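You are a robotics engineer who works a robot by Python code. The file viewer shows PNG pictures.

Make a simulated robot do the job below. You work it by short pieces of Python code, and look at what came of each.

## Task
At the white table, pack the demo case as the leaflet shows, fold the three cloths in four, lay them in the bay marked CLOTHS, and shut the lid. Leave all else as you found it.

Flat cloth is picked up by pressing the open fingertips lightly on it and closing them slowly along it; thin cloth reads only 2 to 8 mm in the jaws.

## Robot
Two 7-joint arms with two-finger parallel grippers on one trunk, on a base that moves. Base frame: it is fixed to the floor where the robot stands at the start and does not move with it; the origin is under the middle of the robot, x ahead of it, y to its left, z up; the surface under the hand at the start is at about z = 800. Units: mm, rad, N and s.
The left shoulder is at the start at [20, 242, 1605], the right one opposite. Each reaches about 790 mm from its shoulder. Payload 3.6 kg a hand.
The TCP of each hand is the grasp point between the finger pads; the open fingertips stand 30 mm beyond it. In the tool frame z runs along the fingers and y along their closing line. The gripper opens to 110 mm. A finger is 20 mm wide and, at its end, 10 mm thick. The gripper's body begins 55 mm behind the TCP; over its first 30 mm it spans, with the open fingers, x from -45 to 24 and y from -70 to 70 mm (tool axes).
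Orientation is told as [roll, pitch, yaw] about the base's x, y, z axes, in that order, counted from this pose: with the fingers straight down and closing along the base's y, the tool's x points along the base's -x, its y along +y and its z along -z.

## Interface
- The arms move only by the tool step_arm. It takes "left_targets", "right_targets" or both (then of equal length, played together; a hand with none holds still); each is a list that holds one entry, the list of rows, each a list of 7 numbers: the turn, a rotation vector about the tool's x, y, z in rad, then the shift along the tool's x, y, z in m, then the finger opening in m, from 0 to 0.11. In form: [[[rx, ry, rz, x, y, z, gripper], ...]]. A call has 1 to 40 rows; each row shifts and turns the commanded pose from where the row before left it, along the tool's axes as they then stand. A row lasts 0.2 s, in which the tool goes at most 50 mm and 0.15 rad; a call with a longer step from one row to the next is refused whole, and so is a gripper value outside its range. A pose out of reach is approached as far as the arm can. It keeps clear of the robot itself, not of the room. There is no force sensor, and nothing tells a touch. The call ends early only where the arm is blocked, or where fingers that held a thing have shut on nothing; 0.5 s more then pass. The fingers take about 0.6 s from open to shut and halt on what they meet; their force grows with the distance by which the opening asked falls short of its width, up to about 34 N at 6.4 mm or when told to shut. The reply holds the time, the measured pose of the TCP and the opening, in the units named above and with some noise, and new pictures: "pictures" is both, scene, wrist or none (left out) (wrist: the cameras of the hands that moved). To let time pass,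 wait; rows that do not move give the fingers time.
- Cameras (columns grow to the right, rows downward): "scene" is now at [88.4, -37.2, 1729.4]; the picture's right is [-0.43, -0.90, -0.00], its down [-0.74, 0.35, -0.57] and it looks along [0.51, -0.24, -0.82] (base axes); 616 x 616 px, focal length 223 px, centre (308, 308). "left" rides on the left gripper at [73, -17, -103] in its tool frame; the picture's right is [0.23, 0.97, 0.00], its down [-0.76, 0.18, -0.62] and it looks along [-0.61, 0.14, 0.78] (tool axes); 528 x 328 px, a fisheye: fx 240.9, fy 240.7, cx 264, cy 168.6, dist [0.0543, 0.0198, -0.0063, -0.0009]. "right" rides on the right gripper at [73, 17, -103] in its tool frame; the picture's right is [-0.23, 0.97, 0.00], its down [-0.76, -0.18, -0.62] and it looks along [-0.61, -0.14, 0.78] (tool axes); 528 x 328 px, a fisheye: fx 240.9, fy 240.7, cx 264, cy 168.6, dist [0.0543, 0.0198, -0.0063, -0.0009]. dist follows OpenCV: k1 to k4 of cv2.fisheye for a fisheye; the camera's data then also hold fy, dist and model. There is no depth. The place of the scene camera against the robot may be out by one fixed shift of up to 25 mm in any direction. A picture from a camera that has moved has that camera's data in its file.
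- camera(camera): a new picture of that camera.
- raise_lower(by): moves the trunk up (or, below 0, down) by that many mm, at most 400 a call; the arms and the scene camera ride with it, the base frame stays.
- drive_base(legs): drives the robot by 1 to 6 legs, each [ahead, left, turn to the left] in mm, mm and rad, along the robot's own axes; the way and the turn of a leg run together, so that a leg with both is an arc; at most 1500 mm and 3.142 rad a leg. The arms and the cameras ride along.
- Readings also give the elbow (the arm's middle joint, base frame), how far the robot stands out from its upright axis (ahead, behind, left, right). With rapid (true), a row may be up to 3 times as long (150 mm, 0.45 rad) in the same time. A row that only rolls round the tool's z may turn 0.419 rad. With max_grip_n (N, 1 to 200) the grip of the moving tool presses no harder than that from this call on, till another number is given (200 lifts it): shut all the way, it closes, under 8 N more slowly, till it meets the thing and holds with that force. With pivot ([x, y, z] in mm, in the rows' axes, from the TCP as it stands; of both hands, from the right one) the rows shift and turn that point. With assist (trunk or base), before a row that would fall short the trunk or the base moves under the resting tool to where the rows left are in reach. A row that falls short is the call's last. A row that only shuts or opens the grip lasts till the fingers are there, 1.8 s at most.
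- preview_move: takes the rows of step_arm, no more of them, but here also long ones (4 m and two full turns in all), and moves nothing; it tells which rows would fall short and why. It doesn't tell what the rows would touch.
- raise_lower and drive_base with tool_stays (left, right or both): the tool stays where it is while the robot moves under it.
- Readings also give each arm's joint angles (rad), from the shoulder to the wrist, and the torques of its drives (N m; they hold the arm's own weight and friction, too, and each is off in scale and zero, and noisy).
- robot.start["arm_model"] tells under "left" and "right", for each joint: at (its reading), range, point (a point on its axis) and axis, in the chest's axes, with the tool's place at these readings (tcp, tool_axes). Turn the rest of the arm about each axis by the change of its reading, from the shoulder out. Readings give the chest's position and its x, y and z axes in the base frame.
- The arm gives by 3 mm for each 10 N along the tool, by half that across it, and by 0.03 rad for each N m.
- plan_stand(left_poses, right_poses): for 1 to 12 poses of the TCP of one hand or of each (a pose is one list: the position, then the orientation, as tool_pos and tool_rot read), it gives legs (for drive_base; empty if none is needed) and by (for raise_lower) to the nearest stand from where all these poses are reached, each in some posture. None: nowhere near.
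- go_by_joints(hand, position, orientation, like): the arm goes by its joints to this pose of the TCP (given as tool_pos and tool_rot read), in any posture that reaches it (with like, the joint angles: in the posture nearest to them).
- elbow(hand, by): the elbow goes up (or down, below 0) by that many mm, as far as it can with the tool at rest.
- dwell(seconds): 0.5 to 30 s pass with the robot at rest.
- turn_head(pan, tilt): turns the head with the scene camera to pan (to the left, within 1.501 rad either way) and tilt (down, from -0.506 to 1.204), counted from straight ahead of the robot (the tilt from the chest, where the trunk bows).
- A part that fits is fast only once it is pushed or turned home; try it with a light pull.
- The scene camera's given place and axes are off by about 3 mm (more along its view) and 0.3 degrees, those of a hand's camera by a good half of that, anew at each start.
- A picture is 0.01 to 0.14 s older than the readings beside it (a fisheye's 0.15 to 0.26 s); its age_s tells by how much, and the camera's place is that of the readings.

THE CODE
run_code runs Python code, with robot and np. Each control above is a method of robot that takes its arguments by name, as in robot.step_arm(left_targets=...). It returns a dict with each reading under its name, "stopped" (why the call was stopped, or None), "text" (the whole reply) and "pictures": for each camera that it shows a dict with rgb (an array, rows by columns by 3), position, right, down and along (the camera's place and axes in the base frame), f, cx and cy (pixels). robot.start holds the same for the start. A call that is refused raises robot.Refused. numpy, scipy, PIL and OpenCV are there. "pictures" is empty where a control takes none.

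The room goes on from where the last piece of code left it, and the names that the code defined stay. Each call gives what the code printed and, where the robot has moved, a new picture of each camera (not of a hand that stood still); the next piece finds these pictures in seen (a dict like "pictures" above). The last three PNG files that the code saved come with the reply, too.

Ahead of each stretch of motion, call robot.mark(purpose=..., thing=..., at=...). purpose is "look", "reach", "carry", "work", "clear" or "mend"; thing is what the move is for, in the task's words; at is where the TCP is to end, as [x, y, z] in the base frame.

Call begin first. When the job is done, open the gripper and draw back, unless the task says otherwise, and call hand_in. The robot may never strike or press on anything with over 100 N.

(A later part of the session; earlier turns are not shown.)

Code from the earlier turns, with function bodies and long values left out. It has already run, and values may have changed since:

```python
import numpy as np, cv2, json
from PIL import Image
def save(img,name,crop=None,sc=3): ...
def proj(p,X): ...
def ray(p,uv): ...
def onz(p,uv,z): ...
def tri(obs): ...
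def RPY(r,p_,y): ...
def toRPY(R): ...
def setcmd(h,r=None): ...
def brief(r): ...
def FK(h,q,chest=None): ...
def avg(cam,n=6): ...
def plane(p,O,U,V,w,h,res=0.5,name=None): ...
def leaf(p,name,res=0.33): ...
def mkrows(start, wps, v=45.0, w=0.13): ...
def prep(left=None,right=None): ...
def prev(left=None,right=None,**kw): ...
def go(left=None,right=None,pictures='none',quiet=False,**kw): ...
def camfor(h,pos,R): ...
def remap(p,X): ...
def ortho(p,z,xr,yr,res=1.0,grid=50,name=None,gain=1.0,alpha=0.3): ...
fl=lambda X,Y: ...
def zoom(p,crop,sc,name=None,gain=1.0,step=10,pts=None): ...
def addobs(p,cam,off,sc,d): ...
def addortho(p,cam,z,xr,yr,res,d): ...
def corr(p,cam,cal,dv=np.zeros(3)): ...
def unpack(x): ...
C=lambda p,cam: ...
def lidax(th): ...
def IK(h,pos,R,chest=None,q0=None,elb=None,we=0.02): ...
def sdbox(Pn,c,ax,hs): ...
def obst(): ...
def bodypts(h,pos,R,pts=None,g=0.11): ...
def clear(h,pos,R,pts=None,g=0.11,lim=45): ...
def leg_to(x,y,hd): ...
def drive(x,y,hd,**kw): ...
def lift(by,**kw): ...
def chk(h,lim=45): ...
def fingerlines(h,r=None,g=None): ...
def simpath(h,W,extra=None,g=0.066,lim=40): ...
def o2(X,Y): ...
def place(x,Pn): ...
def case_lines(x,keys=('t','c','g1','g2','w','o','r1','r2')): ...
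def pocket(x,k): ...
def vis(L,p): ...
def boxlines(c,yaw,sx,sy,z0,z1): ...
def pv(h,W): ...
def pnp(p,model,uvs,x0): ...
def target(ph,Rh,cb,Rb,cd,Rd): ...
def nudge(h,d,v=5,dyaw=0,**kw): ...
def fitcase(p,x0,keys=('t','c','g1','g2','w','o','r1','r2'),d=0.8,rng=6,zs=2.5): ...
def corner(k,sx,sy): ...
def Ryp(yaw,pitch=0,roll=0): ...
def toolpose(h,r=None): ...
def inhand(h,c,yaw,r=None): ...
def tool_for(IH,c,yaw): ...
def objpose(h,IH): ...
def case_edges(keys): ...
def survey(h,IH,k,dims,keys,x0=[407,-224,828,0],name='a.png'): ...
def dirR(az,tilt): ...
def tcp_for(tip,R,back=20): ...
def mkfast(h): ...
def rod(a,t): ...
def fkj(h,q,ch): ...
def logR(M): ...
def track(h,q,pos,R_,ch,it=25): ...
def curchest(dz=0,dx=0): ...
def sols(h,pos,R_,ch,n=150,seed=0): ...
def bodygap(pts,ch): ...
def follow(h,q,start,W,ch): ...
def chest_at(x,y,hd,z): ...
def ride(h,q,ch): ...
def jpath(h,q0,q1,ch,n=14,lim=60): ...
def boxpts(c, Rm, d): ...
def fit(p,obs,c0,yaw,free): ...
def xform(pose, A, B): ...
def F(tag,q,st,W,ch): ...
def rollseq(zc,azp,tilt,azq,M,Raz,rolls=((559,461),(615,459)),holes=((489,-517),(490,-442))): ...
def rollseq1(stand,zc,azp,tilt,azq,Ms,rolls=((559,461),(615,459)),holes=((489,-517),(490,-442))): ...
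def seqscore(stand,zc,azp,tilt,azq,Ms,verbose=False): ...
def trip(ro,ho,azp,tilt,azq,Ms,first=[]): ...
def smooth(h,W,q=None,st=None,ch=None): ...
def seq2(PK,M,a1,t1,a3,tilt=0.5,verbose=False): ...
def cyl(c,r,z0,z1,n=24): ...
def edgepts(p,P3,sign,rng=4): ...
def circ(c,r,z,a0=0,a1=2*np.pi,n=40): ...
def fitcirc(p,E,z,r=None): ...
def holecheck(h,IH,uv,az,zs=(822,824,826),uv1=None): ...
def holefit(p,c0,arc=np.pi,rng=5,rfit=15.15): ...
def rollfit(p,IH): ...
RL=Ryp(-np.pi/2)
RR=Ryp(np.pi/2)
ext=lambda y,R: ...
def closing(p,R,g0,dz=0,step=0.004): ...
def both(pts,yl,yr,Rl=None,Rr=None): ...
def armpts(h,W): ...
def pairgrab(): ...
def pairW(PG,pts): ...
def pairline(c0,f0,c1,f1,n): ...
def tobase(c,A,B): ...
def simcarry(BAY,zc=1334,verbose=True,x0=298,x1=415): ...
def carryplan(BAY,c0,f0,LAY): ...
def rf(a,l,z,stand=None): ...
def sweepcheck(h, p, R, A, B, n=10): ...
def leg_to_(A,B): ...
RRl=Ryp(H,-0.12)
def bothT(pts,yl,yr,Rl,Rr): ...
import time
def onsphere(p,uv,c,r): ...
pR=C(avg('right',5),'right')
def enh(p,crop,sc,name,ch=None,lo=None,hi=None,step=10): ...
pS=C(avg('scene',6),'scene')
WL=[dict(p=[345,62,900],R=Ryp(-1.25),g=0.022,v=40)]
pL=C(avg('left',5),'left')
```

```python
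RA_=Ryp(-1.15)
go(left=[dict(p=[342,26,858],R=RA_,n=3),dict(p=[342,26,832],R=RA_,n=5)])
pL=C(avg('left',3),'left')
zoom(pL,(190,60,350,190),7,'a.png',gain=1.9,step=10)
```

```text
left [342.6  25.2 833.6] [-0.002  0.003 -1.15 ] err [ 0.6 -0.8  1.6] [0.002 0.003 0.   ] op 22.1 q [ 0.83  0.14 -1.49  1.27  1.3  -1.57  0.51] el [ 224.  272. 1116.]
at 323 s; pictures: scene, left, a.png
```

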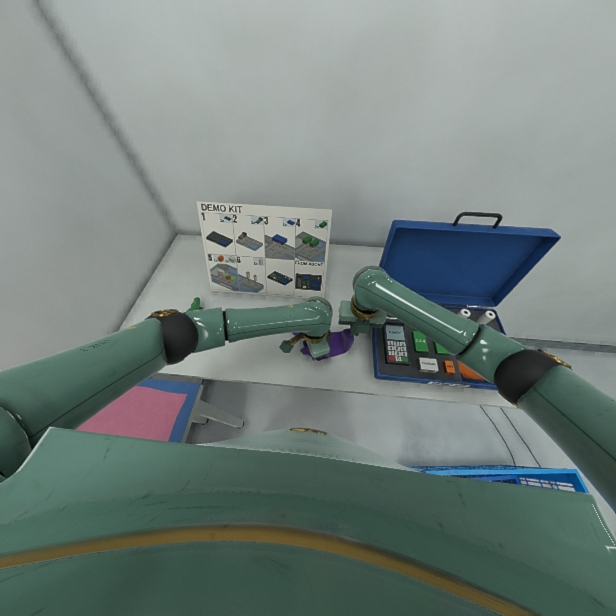

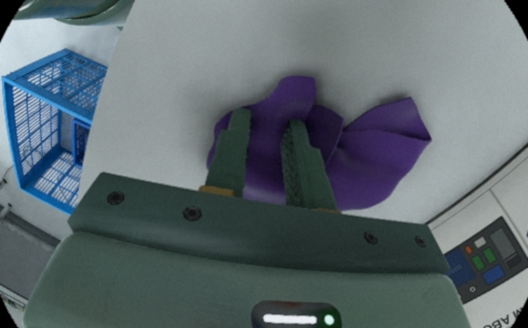

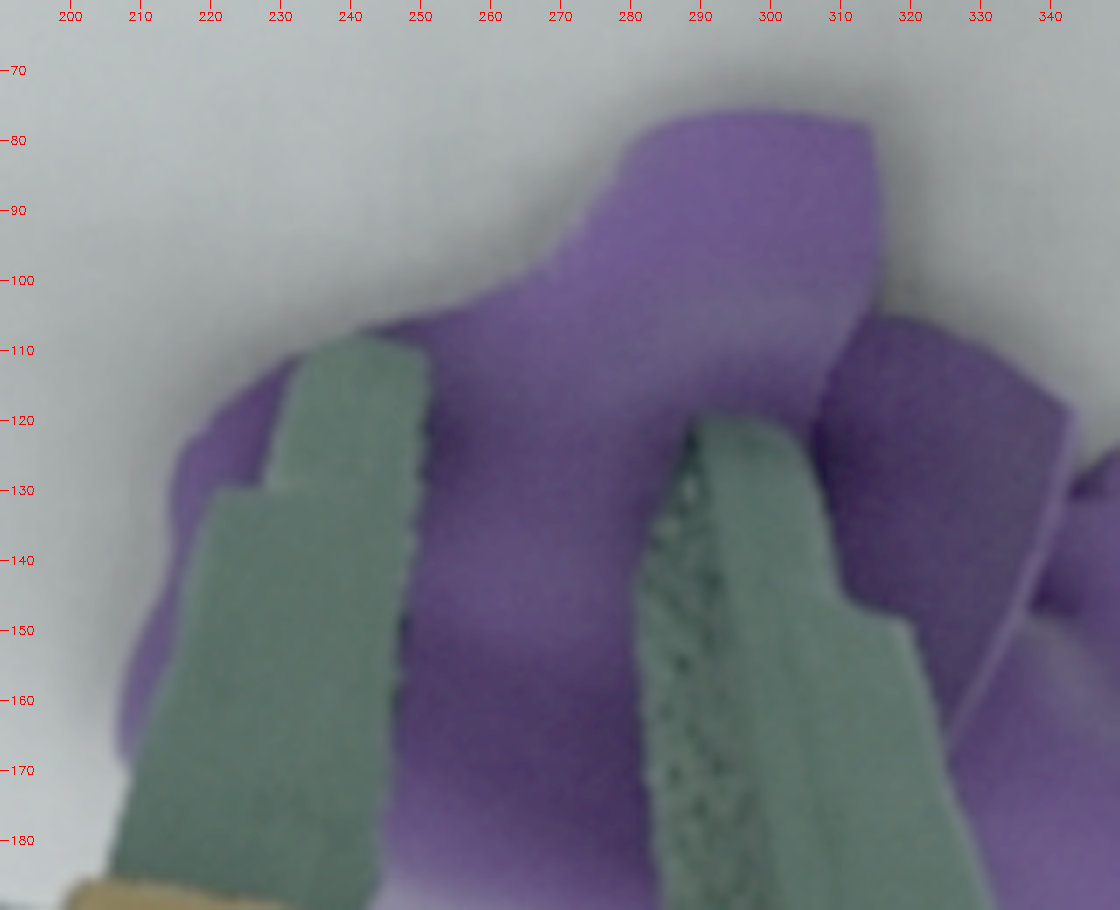

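```python
robot.mark(purpose='work',thing='purple cloth',at=[300,130,1095])
go(left=[dict(p=[342,26,831.3],R=RA_,g=0.018,n=1),dict(g=0.014,n=1),dict(g=0.010,n=1),dict(g=0.005,n=1),dict(g=0.0,n=1),dict(n=1)])
pL=C(avg('left',3),'left')
zoom(pL,(190,60,350,190),7,'a.png',gain=1.9,step=10)
```

```text
left [342.4  24.4 833.5] [ 0.    -0.007 -1.148] err [ 0.4 -1.6  2.2] [-0.006 -0.003  0.002] op 2.3 q [ 0.83  0.15 -1.49  1.28  1.29 -1.56  0.51] el [ 223.  274. 1115.]
at 325 s; pictures: scene, left, a.png
```

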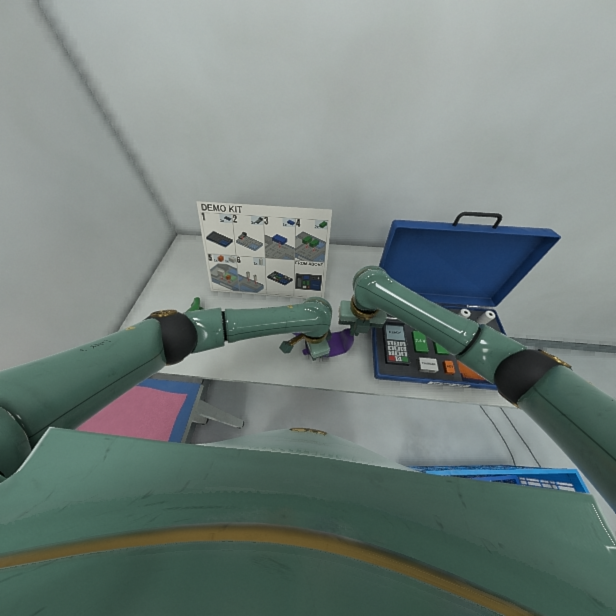

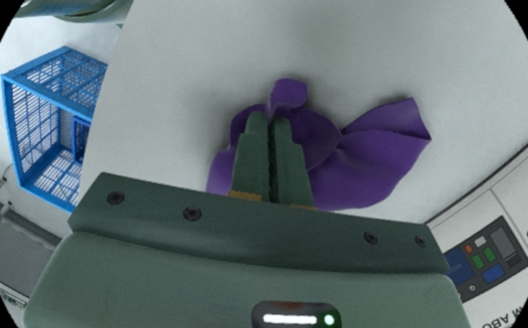

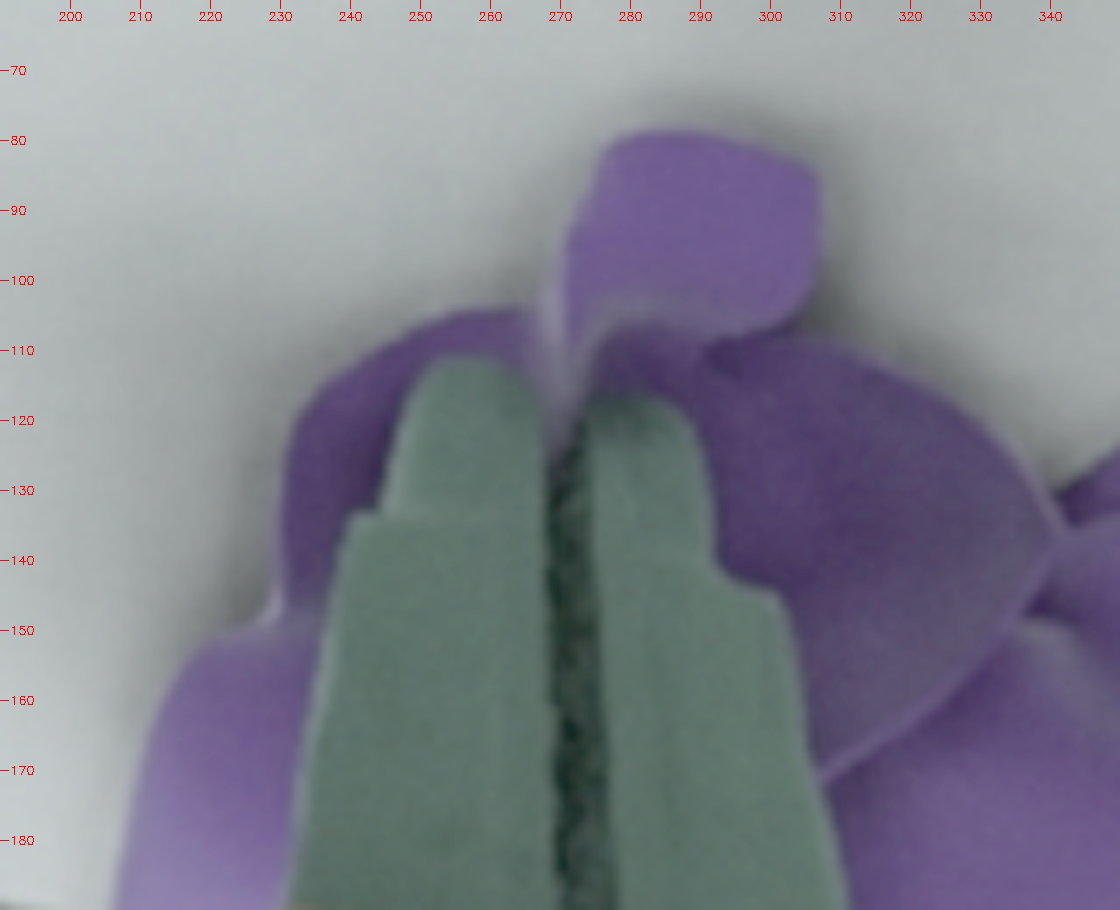

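```python
WL=[dict(p=[340,40,880],R=RA_,n=3),dict(p=[300,113,1100],R=RL,n=9)]
WR=[dict(p=[372,-90,930],R=Ryp(2.76),g=0.0,n=3),dict(p=[300,-75,1100],R=RRl,n=9)]
o=prev(left=WL,right=WR)
if 'every' in o['text']:
    go(left=WL,right=WR)
    time.sleep(1.0)
    pS=C(avg('scene',1),'scene')
    zoom(pS,(220,270,400,400),6,'a.png',gain=1.6,step=20)
```

```text
12 rows: every row is in reach
left [ 300.1  112.  1100.1] [ 0.002  0.002 -1.567] err [ 0.1 -1.   0.1] [ 0.002 -0.002  0.004] op 2.1 q [ 1.34  0.56 -1.43  2.16  2.08 -2.09  0.72] el [ 271.  398. 1262.]
right [ 300.3  -74.6 1100.1] [-0.002 -0.122  1.573] err [0.3 0.4 0.1] [ 0.002 -0.002  0.002] op 2.1 q [ 1.16  0.58 -1.24  2.17  2.03 -2.12  0.65] el [ 248. -375. 1221.]
at 329 s; pictures: scene, right, left, a.png
```

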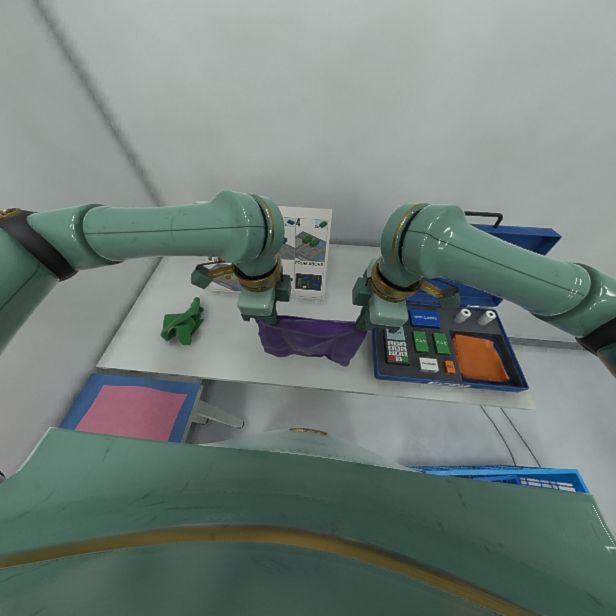

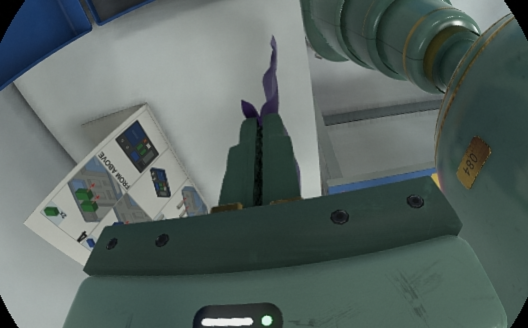

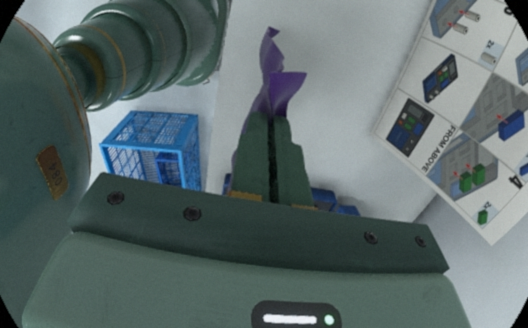

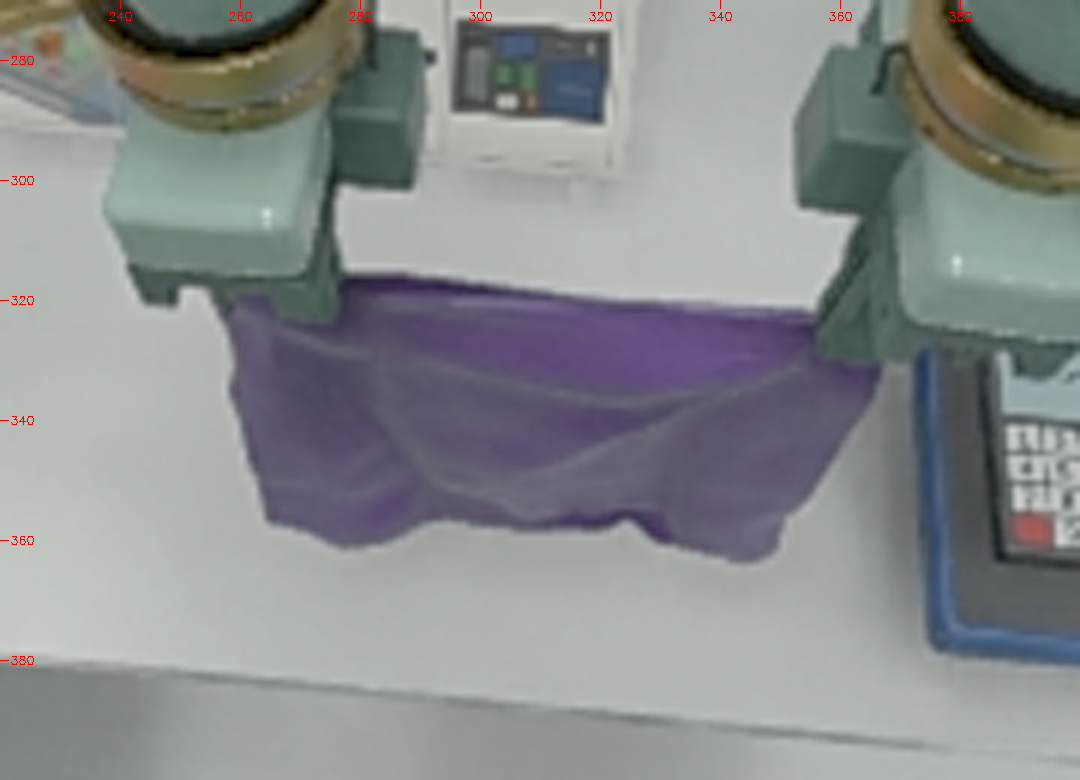

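```python
robot.mark(purpose='carry',thing='purple cloth',at=[496,120,838])
LF=[(266,1084,3,0.15),(264,1066,1,0.15),(330,1010,3,0.15),(420,930,4,0.1),(484,868,3,0.03),(496,838,2,0)]
B=bothT(LF,120,-70,RL,RRl)
o=prev(**B)
if 'every' in o['text']:
    go(**B)
    pS=C(avg('scene',2),'scene')
    ortho(pS,801,(220,560),(-160,220),res=0.4,grid=20,name='a.png',gain=1.5)
```

```text
16 rows: every row is in reach
left [495.8 118.4 838. ] [ 0.002  0.    -1.571] err [-0.2 -1.6  0. ] [-0.    -0.002 -0.   ] op 2.3 q [ 1.   -0.03 -1.25  0.43  1.38 -1.35 -0.7 ] el [ 258.  218. 1162.]
right [495.6 -70.4 837.3] [-0.002 -0.121  1.573] err [-0.4 -0.4 -0.7] [ 0.001 -0.002  0.002] op 2.1 q [ 0.99 -0.09 -1.07  0.32  1.33 -1.29 -0.86] el [ 254. -173. 1164.]
at 333 s; pictures: scene, right, left, a.png
```

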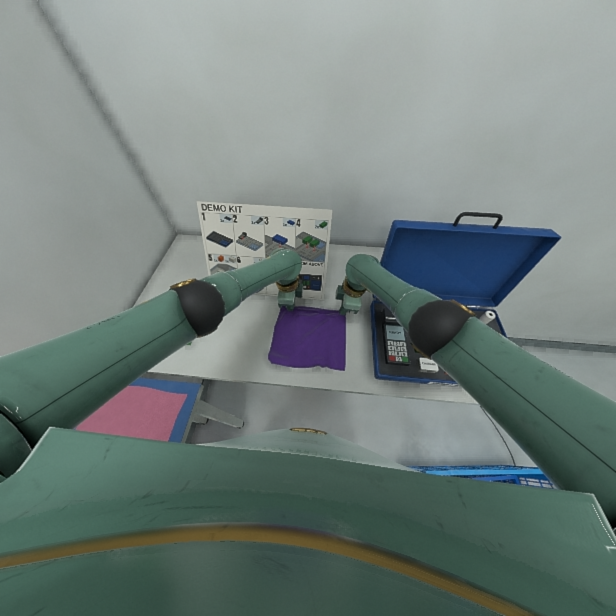

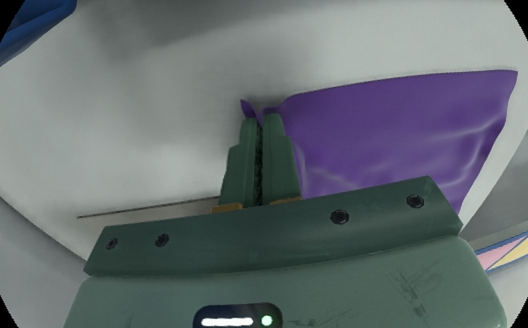

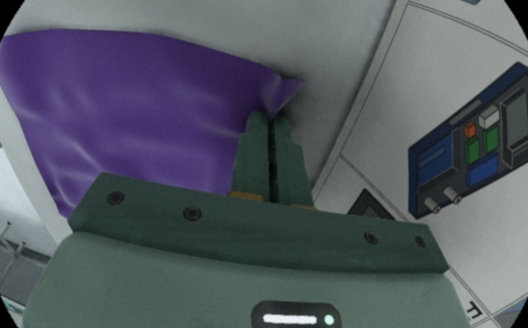

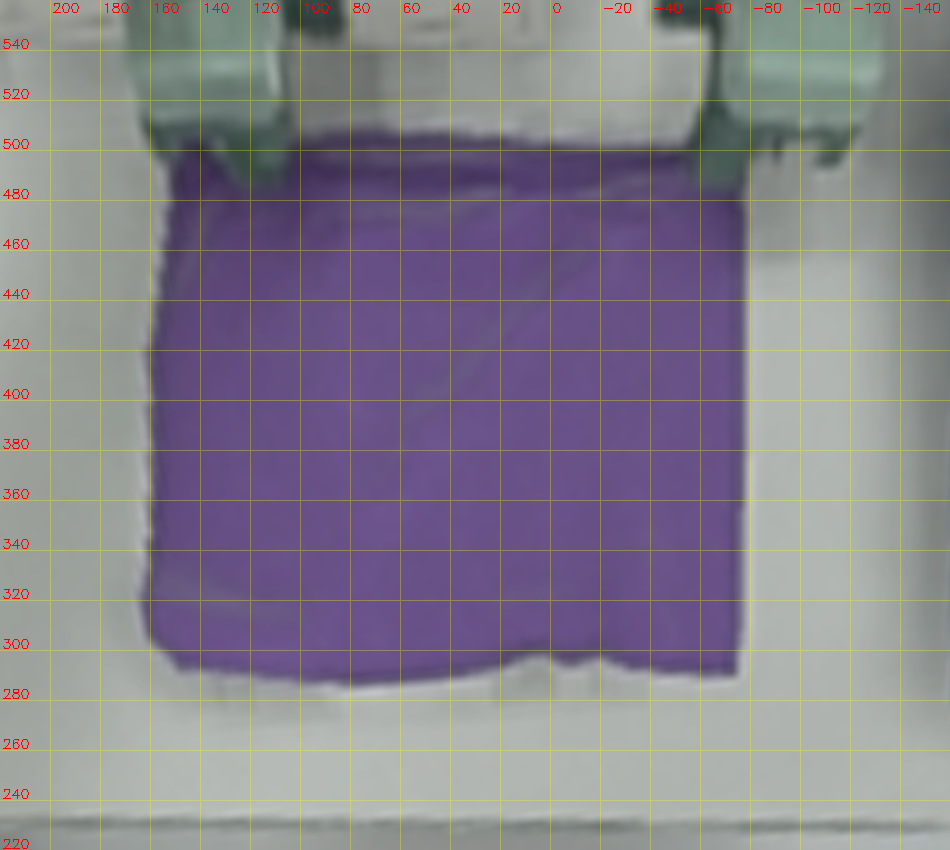

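```python
robot.mark(purpose='reach',thing='purple cloth',at=[392,142,830])
WL=[dict(g=0.024,n=1),dict(p=[498,120,858],R=RL,n=1),dict(p=[480,124,885],R=RL,n=1),dict(p=[392,140,880],R=RL,g=0.036,n=3)]
WR=[dict(g=0.024,n=1),dict(p=[498,-70,858],R=RRl,n=1),dict(p=[480,-68,885],R=RR,n=1),dict(p=[392,-60,880],R=RR,g=0.036,n=3)]
o=prev(left=WL,right=WR)
go(left=WL,right=WR)
pS=C(avg('scene',3),'scene'); pL=C(avg('left',4),'left'); pR=C(avg('right',4),'right')
ortho(pL,801,(250,550),(-110,190),res=0.35,grid=20,name='a.png',gain=1.6)
ortho(pR,801,(250,550),(-110,190),res=0.35,grid=20,name='b.png',gain=1.6)
```

```text
6 rows: every row is in reach
left [392.4 139.2 879.4] [-0.002  0.002 -1.571] err [ 0.4 -0.8 -0.6] [ 0.002  0.002 -0.   ] op 36.1 q [ 0.84  0.43 -1.29  1.45  1.4  -1.7  -0.07] el [ 217.  361. 1134.]
right [392.8 -59.6 879. ] [0.002 0.    1.569] err [ 0.8  0.4 -1. ] [ 0.     0.002 -0.002] op 35.9 q [ 0.78  0.26 -1.18  1.35  1.33 -1.81 -0.05] el [ 210. -281. 1112.]
at 335 s; pictures: scene, right, left, a.png, b.png
```

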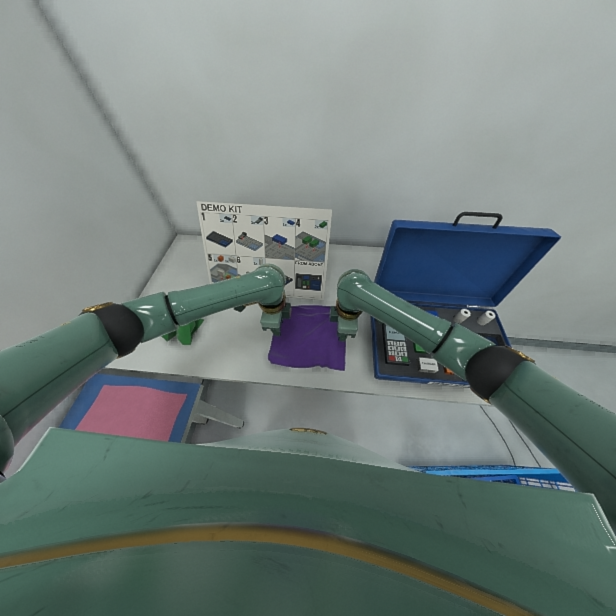

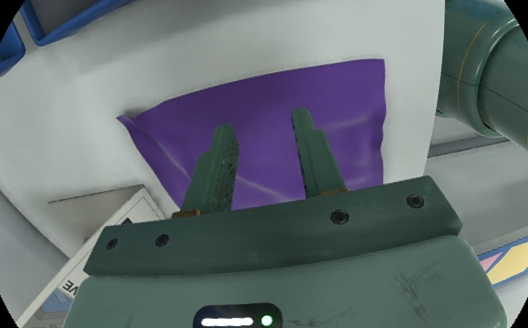

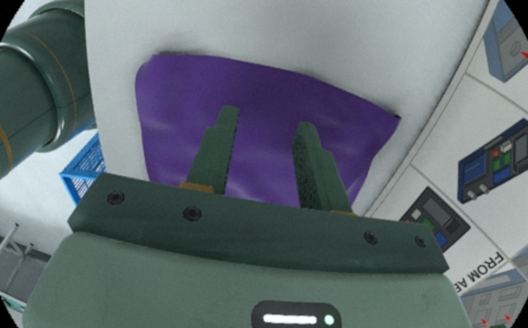

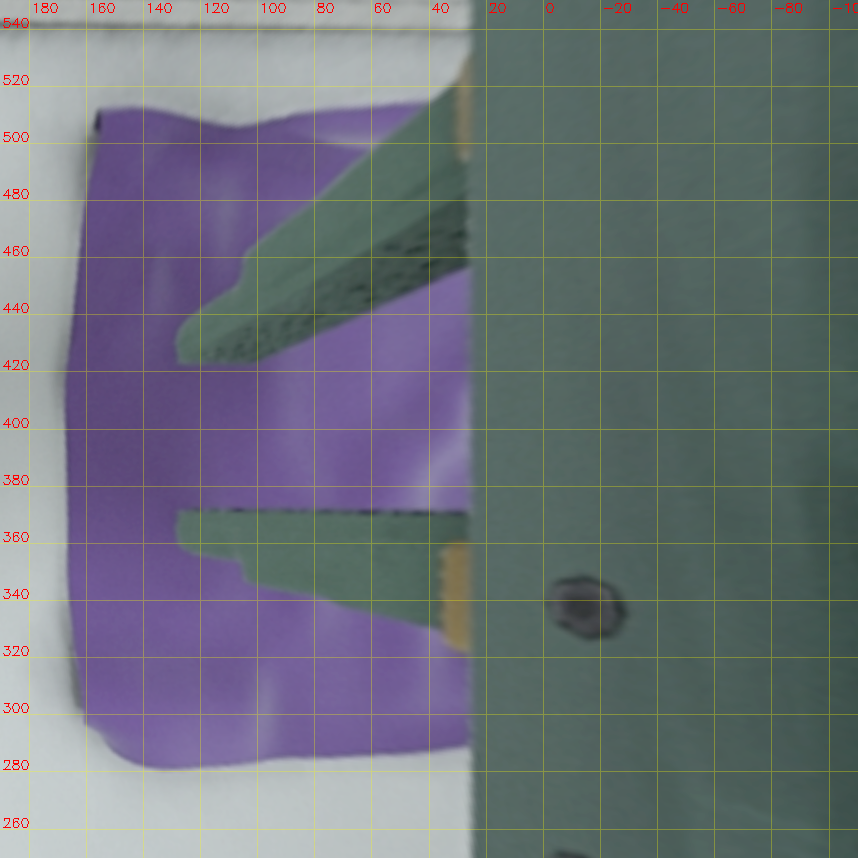

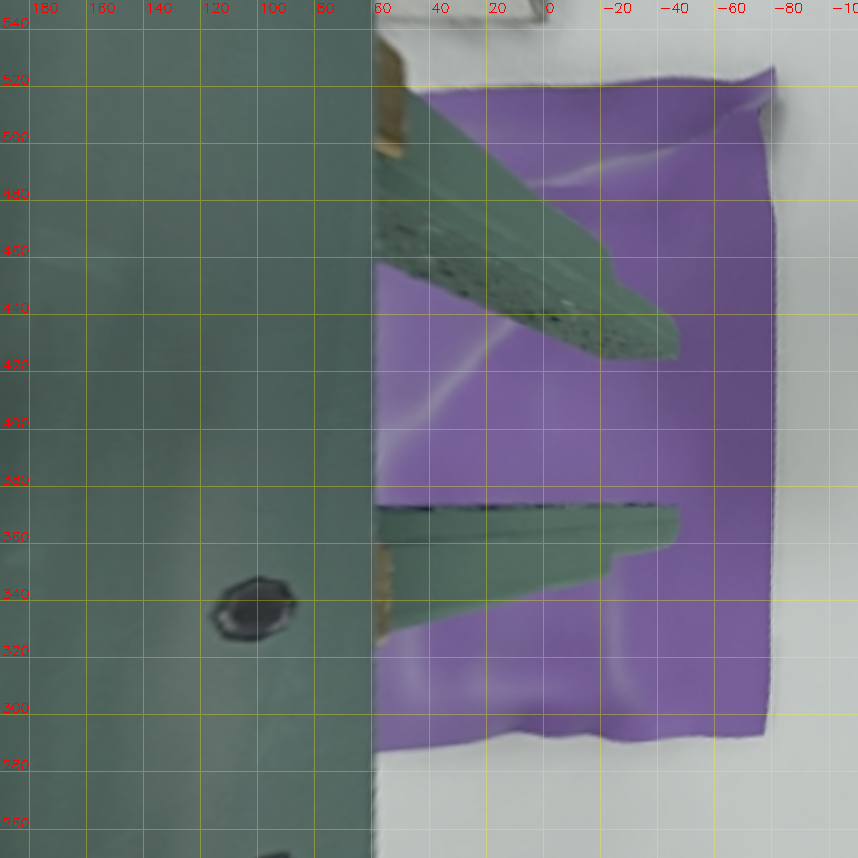

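```python
RL2=Ryp(-1.503); RR2=Ryp(1.639)
pl=[383,149.5]; pr=[397.5,-63]
go(left=[dict(p=pl+[840],R=RL2,n=2),dict(p=pl+[828.5],R=RL2,n=3)],right=[dict(p=pr+[840],R=RR2,n=2),dict(p=pr+[828.3],R=RR2,n=3)])
```

```text
left [382.9 149.1 830.3] [ 0.005  0.003 -1.503] err [-0.1 -0.4  1.8] [ 0.003 -0.005 -0.   ] op 36.1 q [ 0.77  0.41 -1.3   1.34  1.28 -1.55 -0.12] el [ 203.  354. 1116.]
right [398.  -62.7 829.8] [-0.001  0.002  1.642] err [0.5 0.3 1.5] [-0.002 -0.001  0.003] op 35.9 q [ 0.75  0.19 -1.2   1.14  1.22 -1.61 -0.29] el [ 205. -261. 1104.]
at 337 s; pictures: scene, right, left
```

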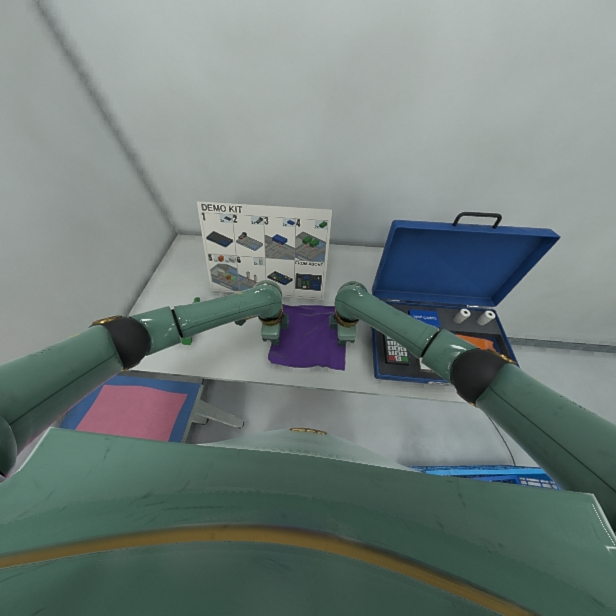

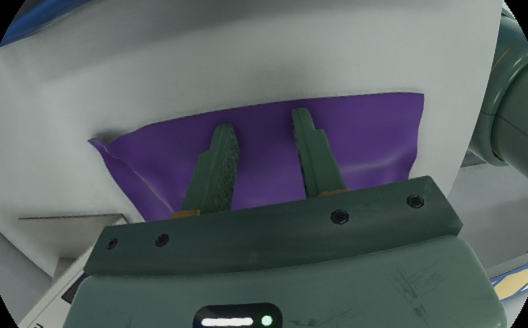

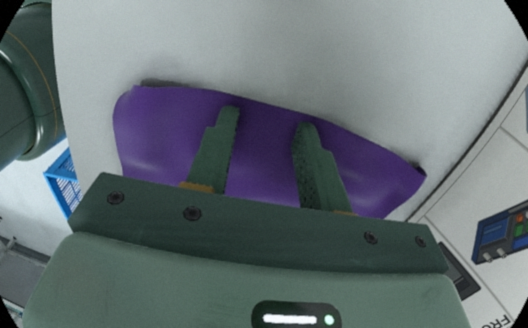

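```python
import inspect
robot.mark(purpose="work",thing="purple cloth",at=[383,149.5,828.3])
r=go(left=closing(pl+[828.3],RL2,0.036),right=closing(pr+[827.8],RR2,0.036))
ps=avg('scene',4)
ortho(ps,803,(200,620),(-200,300),0.6,50,'o.png')
```

```text
left [383.7 148.3 830.3] [ 0.005  0.    -1.505] err [ 0.7 -1.2  2. ] [ 0.    -0.005 -0.002] op 2.3 q [ 0.76  0.41 -1.3   1.34  1.28 -1.54 -0.12] el [ 203.  354. 1116.]
right [398.3 -62.2 830. ] [-0.003 -0.002  1.637] err [0.8 0.8 2.2] [ 0.002 -0.003 -0.002] op 2.3 q [ 0.75  0.2  -1.19  1.15  1.21 -1.61 -0.29] el [ 205. -262. 1104.]
at 340 s; pictures: scene, right, left, o.png
```

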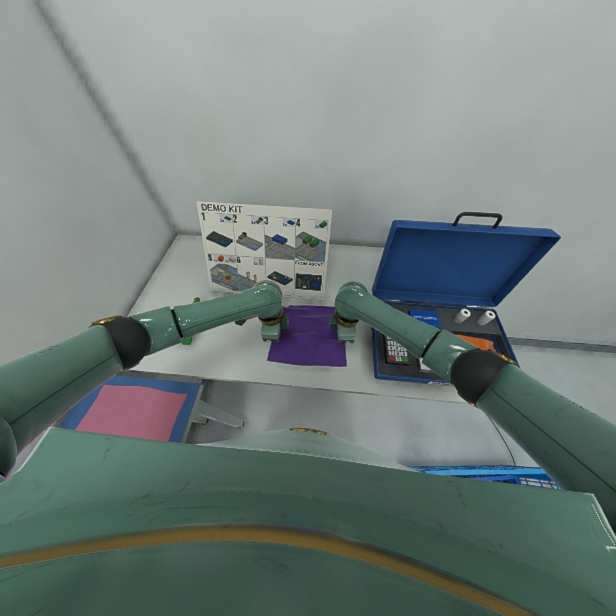

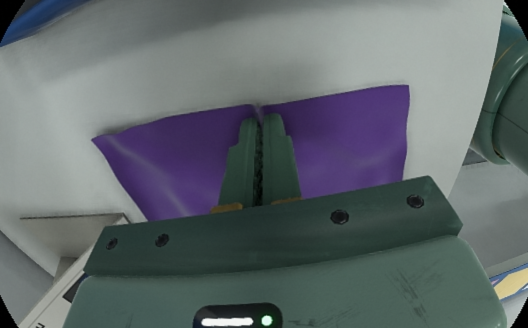

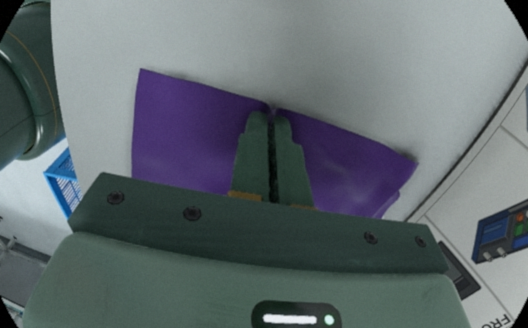

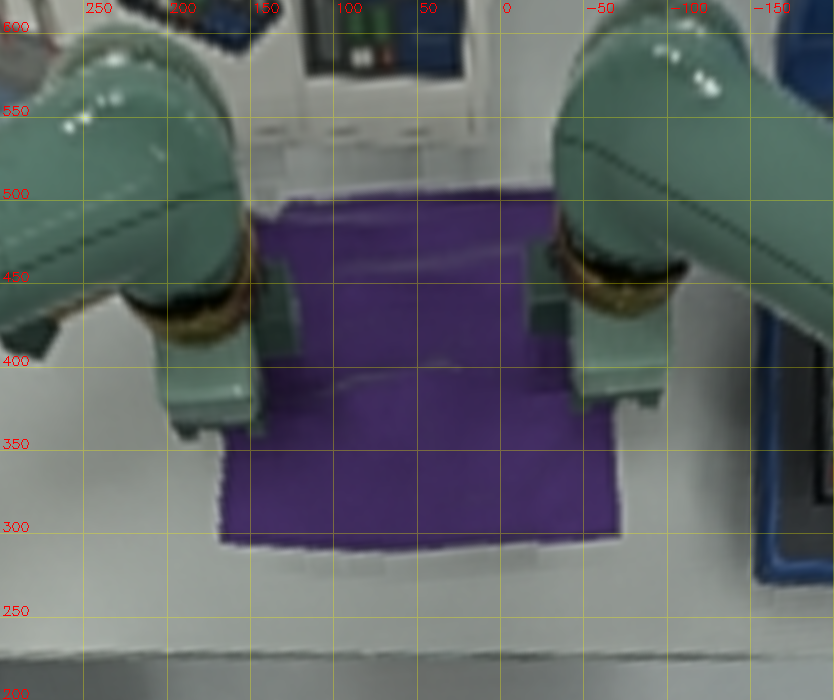

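```python
robot.mark(purpose="work",thing="purple cloth",at=[265,149.5,965])
yl,yr=149.5,-63.0
WL=[dict(p=[380,149.5,850],R=RL2,n=2),dict(p=[355,yl,905],R=Ryp(-1.53),n=2),dict(p=[305,yl,950],R=RL,n=2),dict(p=[272,yl,966],R=RL,n=2),dict(p=[265,yl,968],R=RL,n=1)]
WR=[dict(p=[394,-63,850],R=RR2,n=2),dict(p=[364,yr,905],R=Ryp(1.61),n=2),dict(p=[305,yr,950],R=RR,n=2),dict(p=[272,yr,966],R=RR,n=2),dict(p=[265,yr,968],R=RR,n=1)]
print(prev(left=WL,right=WR)['text'][:600])
r=go(left=WL,right=WR)
ps=avg('scene',4)
zoom(ps,(220,260,400,420),5,'o.png',gain=1.3)
```

```text
9 rows: every row is in reach
every row is in reach
left [265.1 149.3 967.6] [ 0.003  0.002 -1.569] err [ 0.1 -0.2 -0.4] [ 0.002 -0.003  0.002] op 2.3 q [ 0.87  0.68 -1.39  2.15  1.57 -1.98  0.5 ] el [ 196.  430. 1161.]
right [265.4 -63.3 967.7] [0.    0.    1.576] err [ 0.4 -0.3 -0.3] [0.    0.    0.005] op 2.3 q [ 0.79  0.47 -1.31  2.06  1.61 -2.18  0.6 ] el [ 198. -343. 1126.]
at 344 s; pictures: scene, right, left, o.png
```

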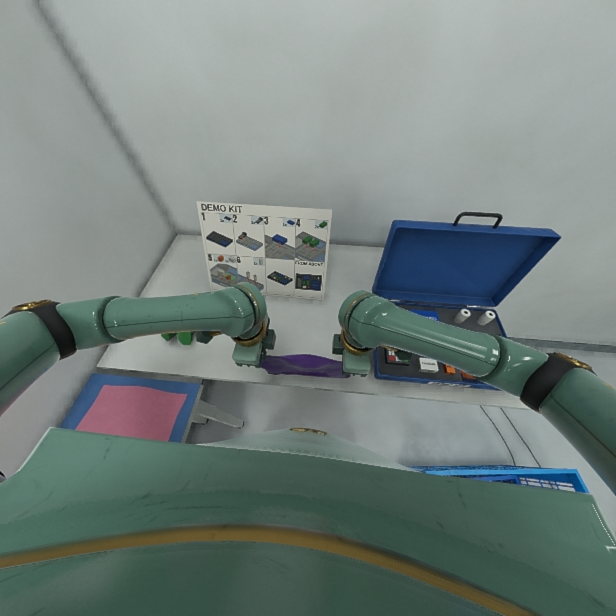

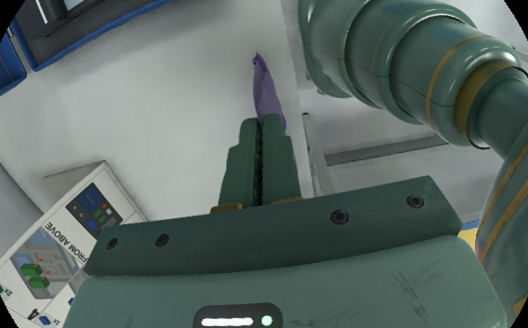

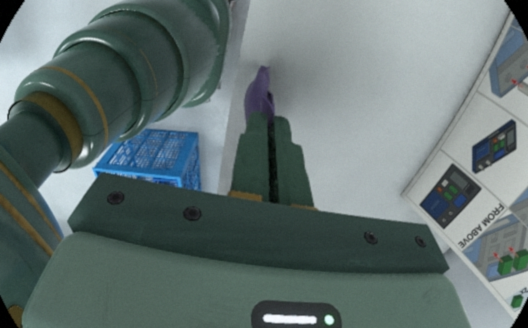

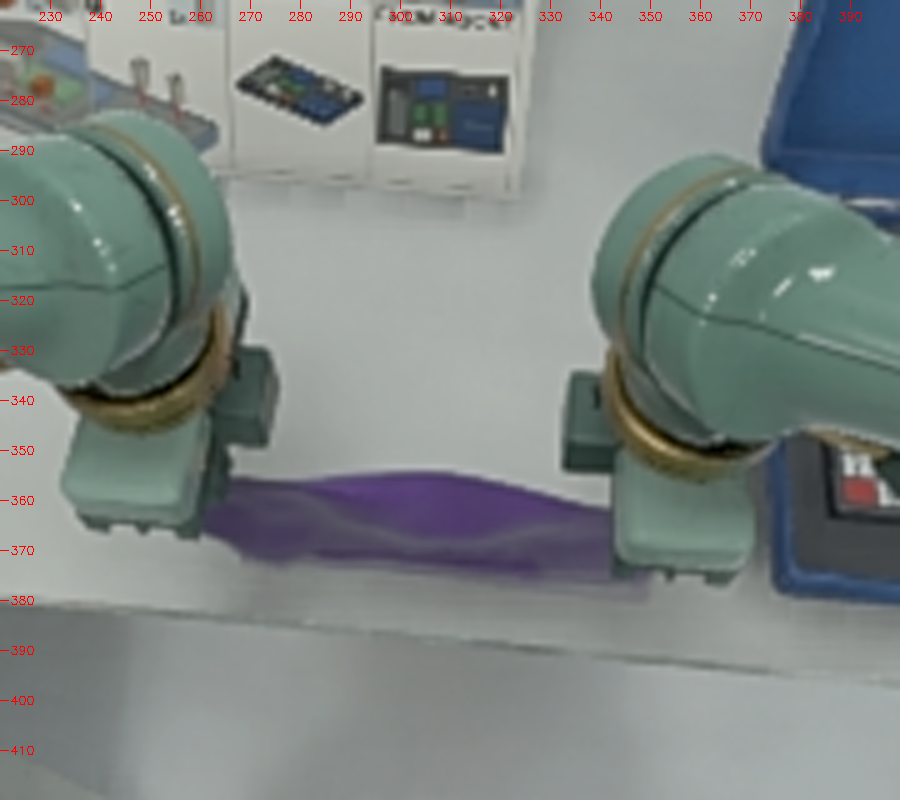

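```python
robot.mark(purpose="work",thing="purple cloth",at=[397,149.5,838])
W=both([(277,940,1),(345,885,4),(387,848,3),(397,838,1)],yl,yr)
r=go(**W)
ps=avg('scene',4)
ortho(ps,803,(200,620),(-200,300),0.6,50,'o.png')
```

```text
left [397.  149.  837.6] [ 0.003  0.002 -1.571] err [ 0.  -0.5 -0.4] [ 0.002 -0.003 -0.   ] op 2.3 q [ 0.8   0.39 -1.3   1.3   1.32 -1.55 -0.2 ] el [ 211.  350. 1122.]
right [397.5 -63.4 837. ] [0.    0.004 1.572] err [ 0.5 -0.4 -1. ] [-0.004 -0.     0.001] op 2.3 q [ 0.76  0.21 -1.2   1.18  1.24 -1.64 -0.19] el [ 207. -266. 1106.]
at 348 s; pictures: scene, right, left, o.png
```

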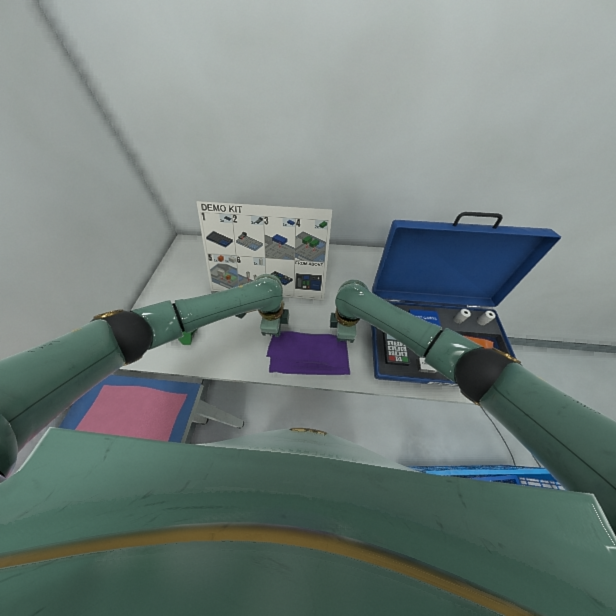

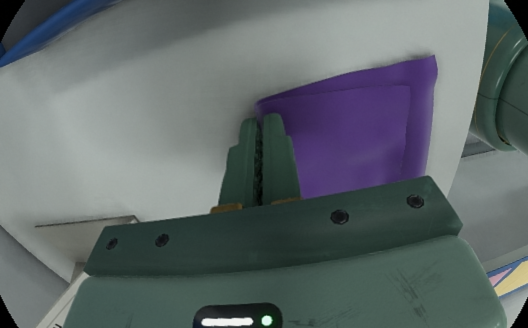

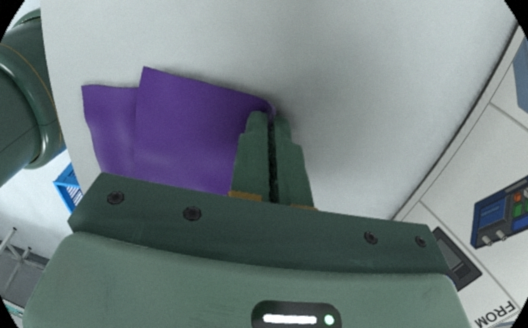

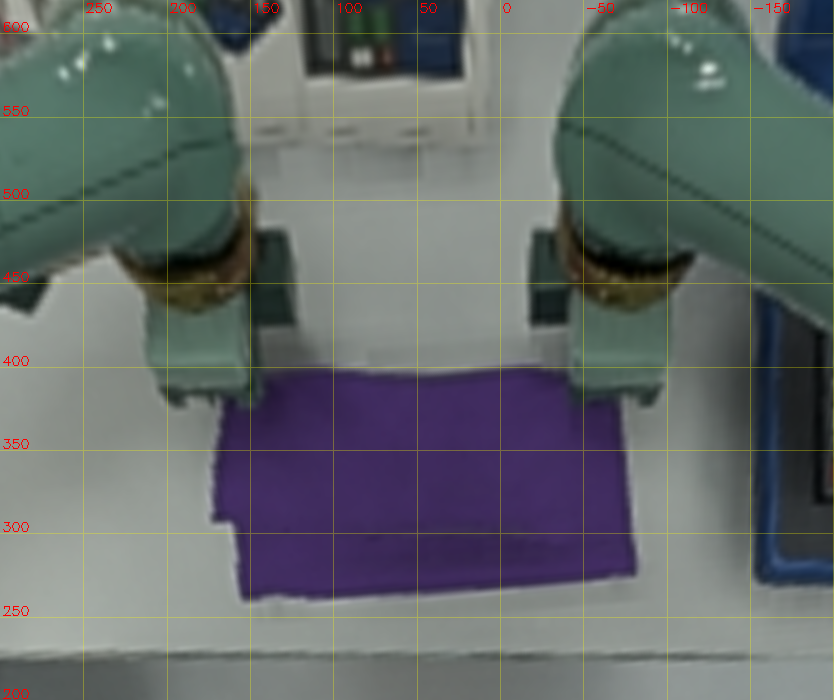

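```python
pL=avg('left',6); pR=avg('right',6)
a=ortho(pL,802,(230,430),(60,220),0.25,10,None,gain=1.5,alpha=0.15)
b=ortho(pR,802,(230,430),(-130,30),0.25,10,None,gain=1.5,alpha=0.15)
Image.fromarray(np.hstack([a,b])).save('o.png')
```

```text
at 348 s; pictures: o.png
```

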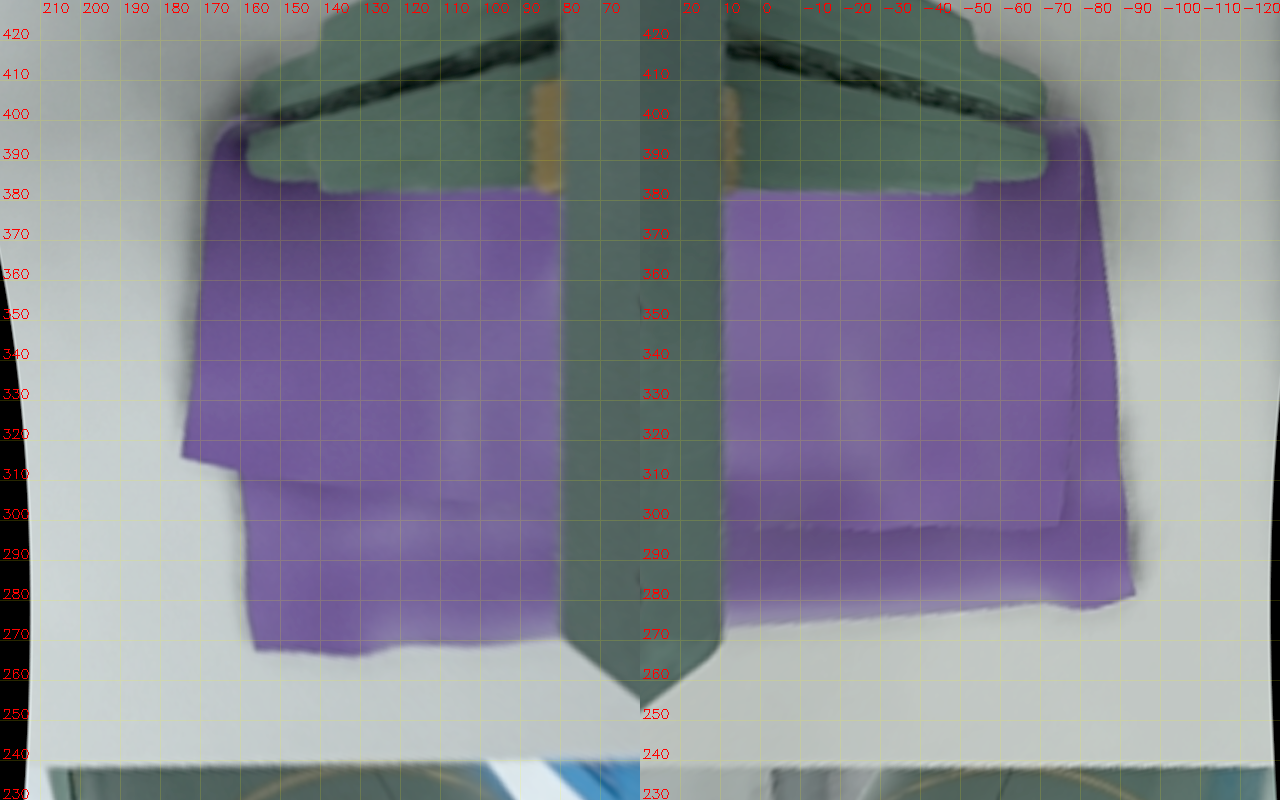

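```python
robot.mark(purpose="mend",thing="purple cloth",at=[337,159,829.6])
Ra=Ryp(-np.pi/2-0.068); Rb=Ryp(np.pi/2-0.068)
WL=[dict(g=0.022,n=2),dict(p=[395,150,862],n=2),dict(p=[350,157,862],R=Ra,n=2),dict(p=[337,159,846],n=2)]
WR=[dict(g=0.022,n=2),dict(p=[395,-63,862],n=2),dict(p=[338,-62,862],R=Rb,n=2),dict(p=[323,-62,846],n=2)]
r=go(left=WL,right=WR)
pL=avg('left',6); pR=avg('right',6)
a=ortho(pL,802,(230,430),(60,220),0.25,10,None,gain=1.5,alpha=0.15)
b=ortho(pR,802,(230,430),(-130,30),0.25,10,None,gain=1.5,alpha=0.15)
Image.fromarray(np.hstack([a,b])).save('o.png')
```

```text
left [337.5 158.8 845.8] [-0.002  0.    -1.641] err [ 0.5 -0.2 -0.2] [ 0.     0.002 -0.002] op 22.3 q [ 0.73  0.53 -1.34  1.59  1.29 -1.61 -0.09] el [ 186.  390. 1120.]
right [323.  -62.8 844.6] [-0.002  0.002  1.503] err [ 0.  -0.8 -1.4] [-0.002 -0.002  0.   ] op 22.3 q [ 0.64  0.34 -1.25  1.54  1.22 -1.76  0.13] el [ 174. -305. 1089.]
at 350 s; pictures: scene, right, left, o.png
```

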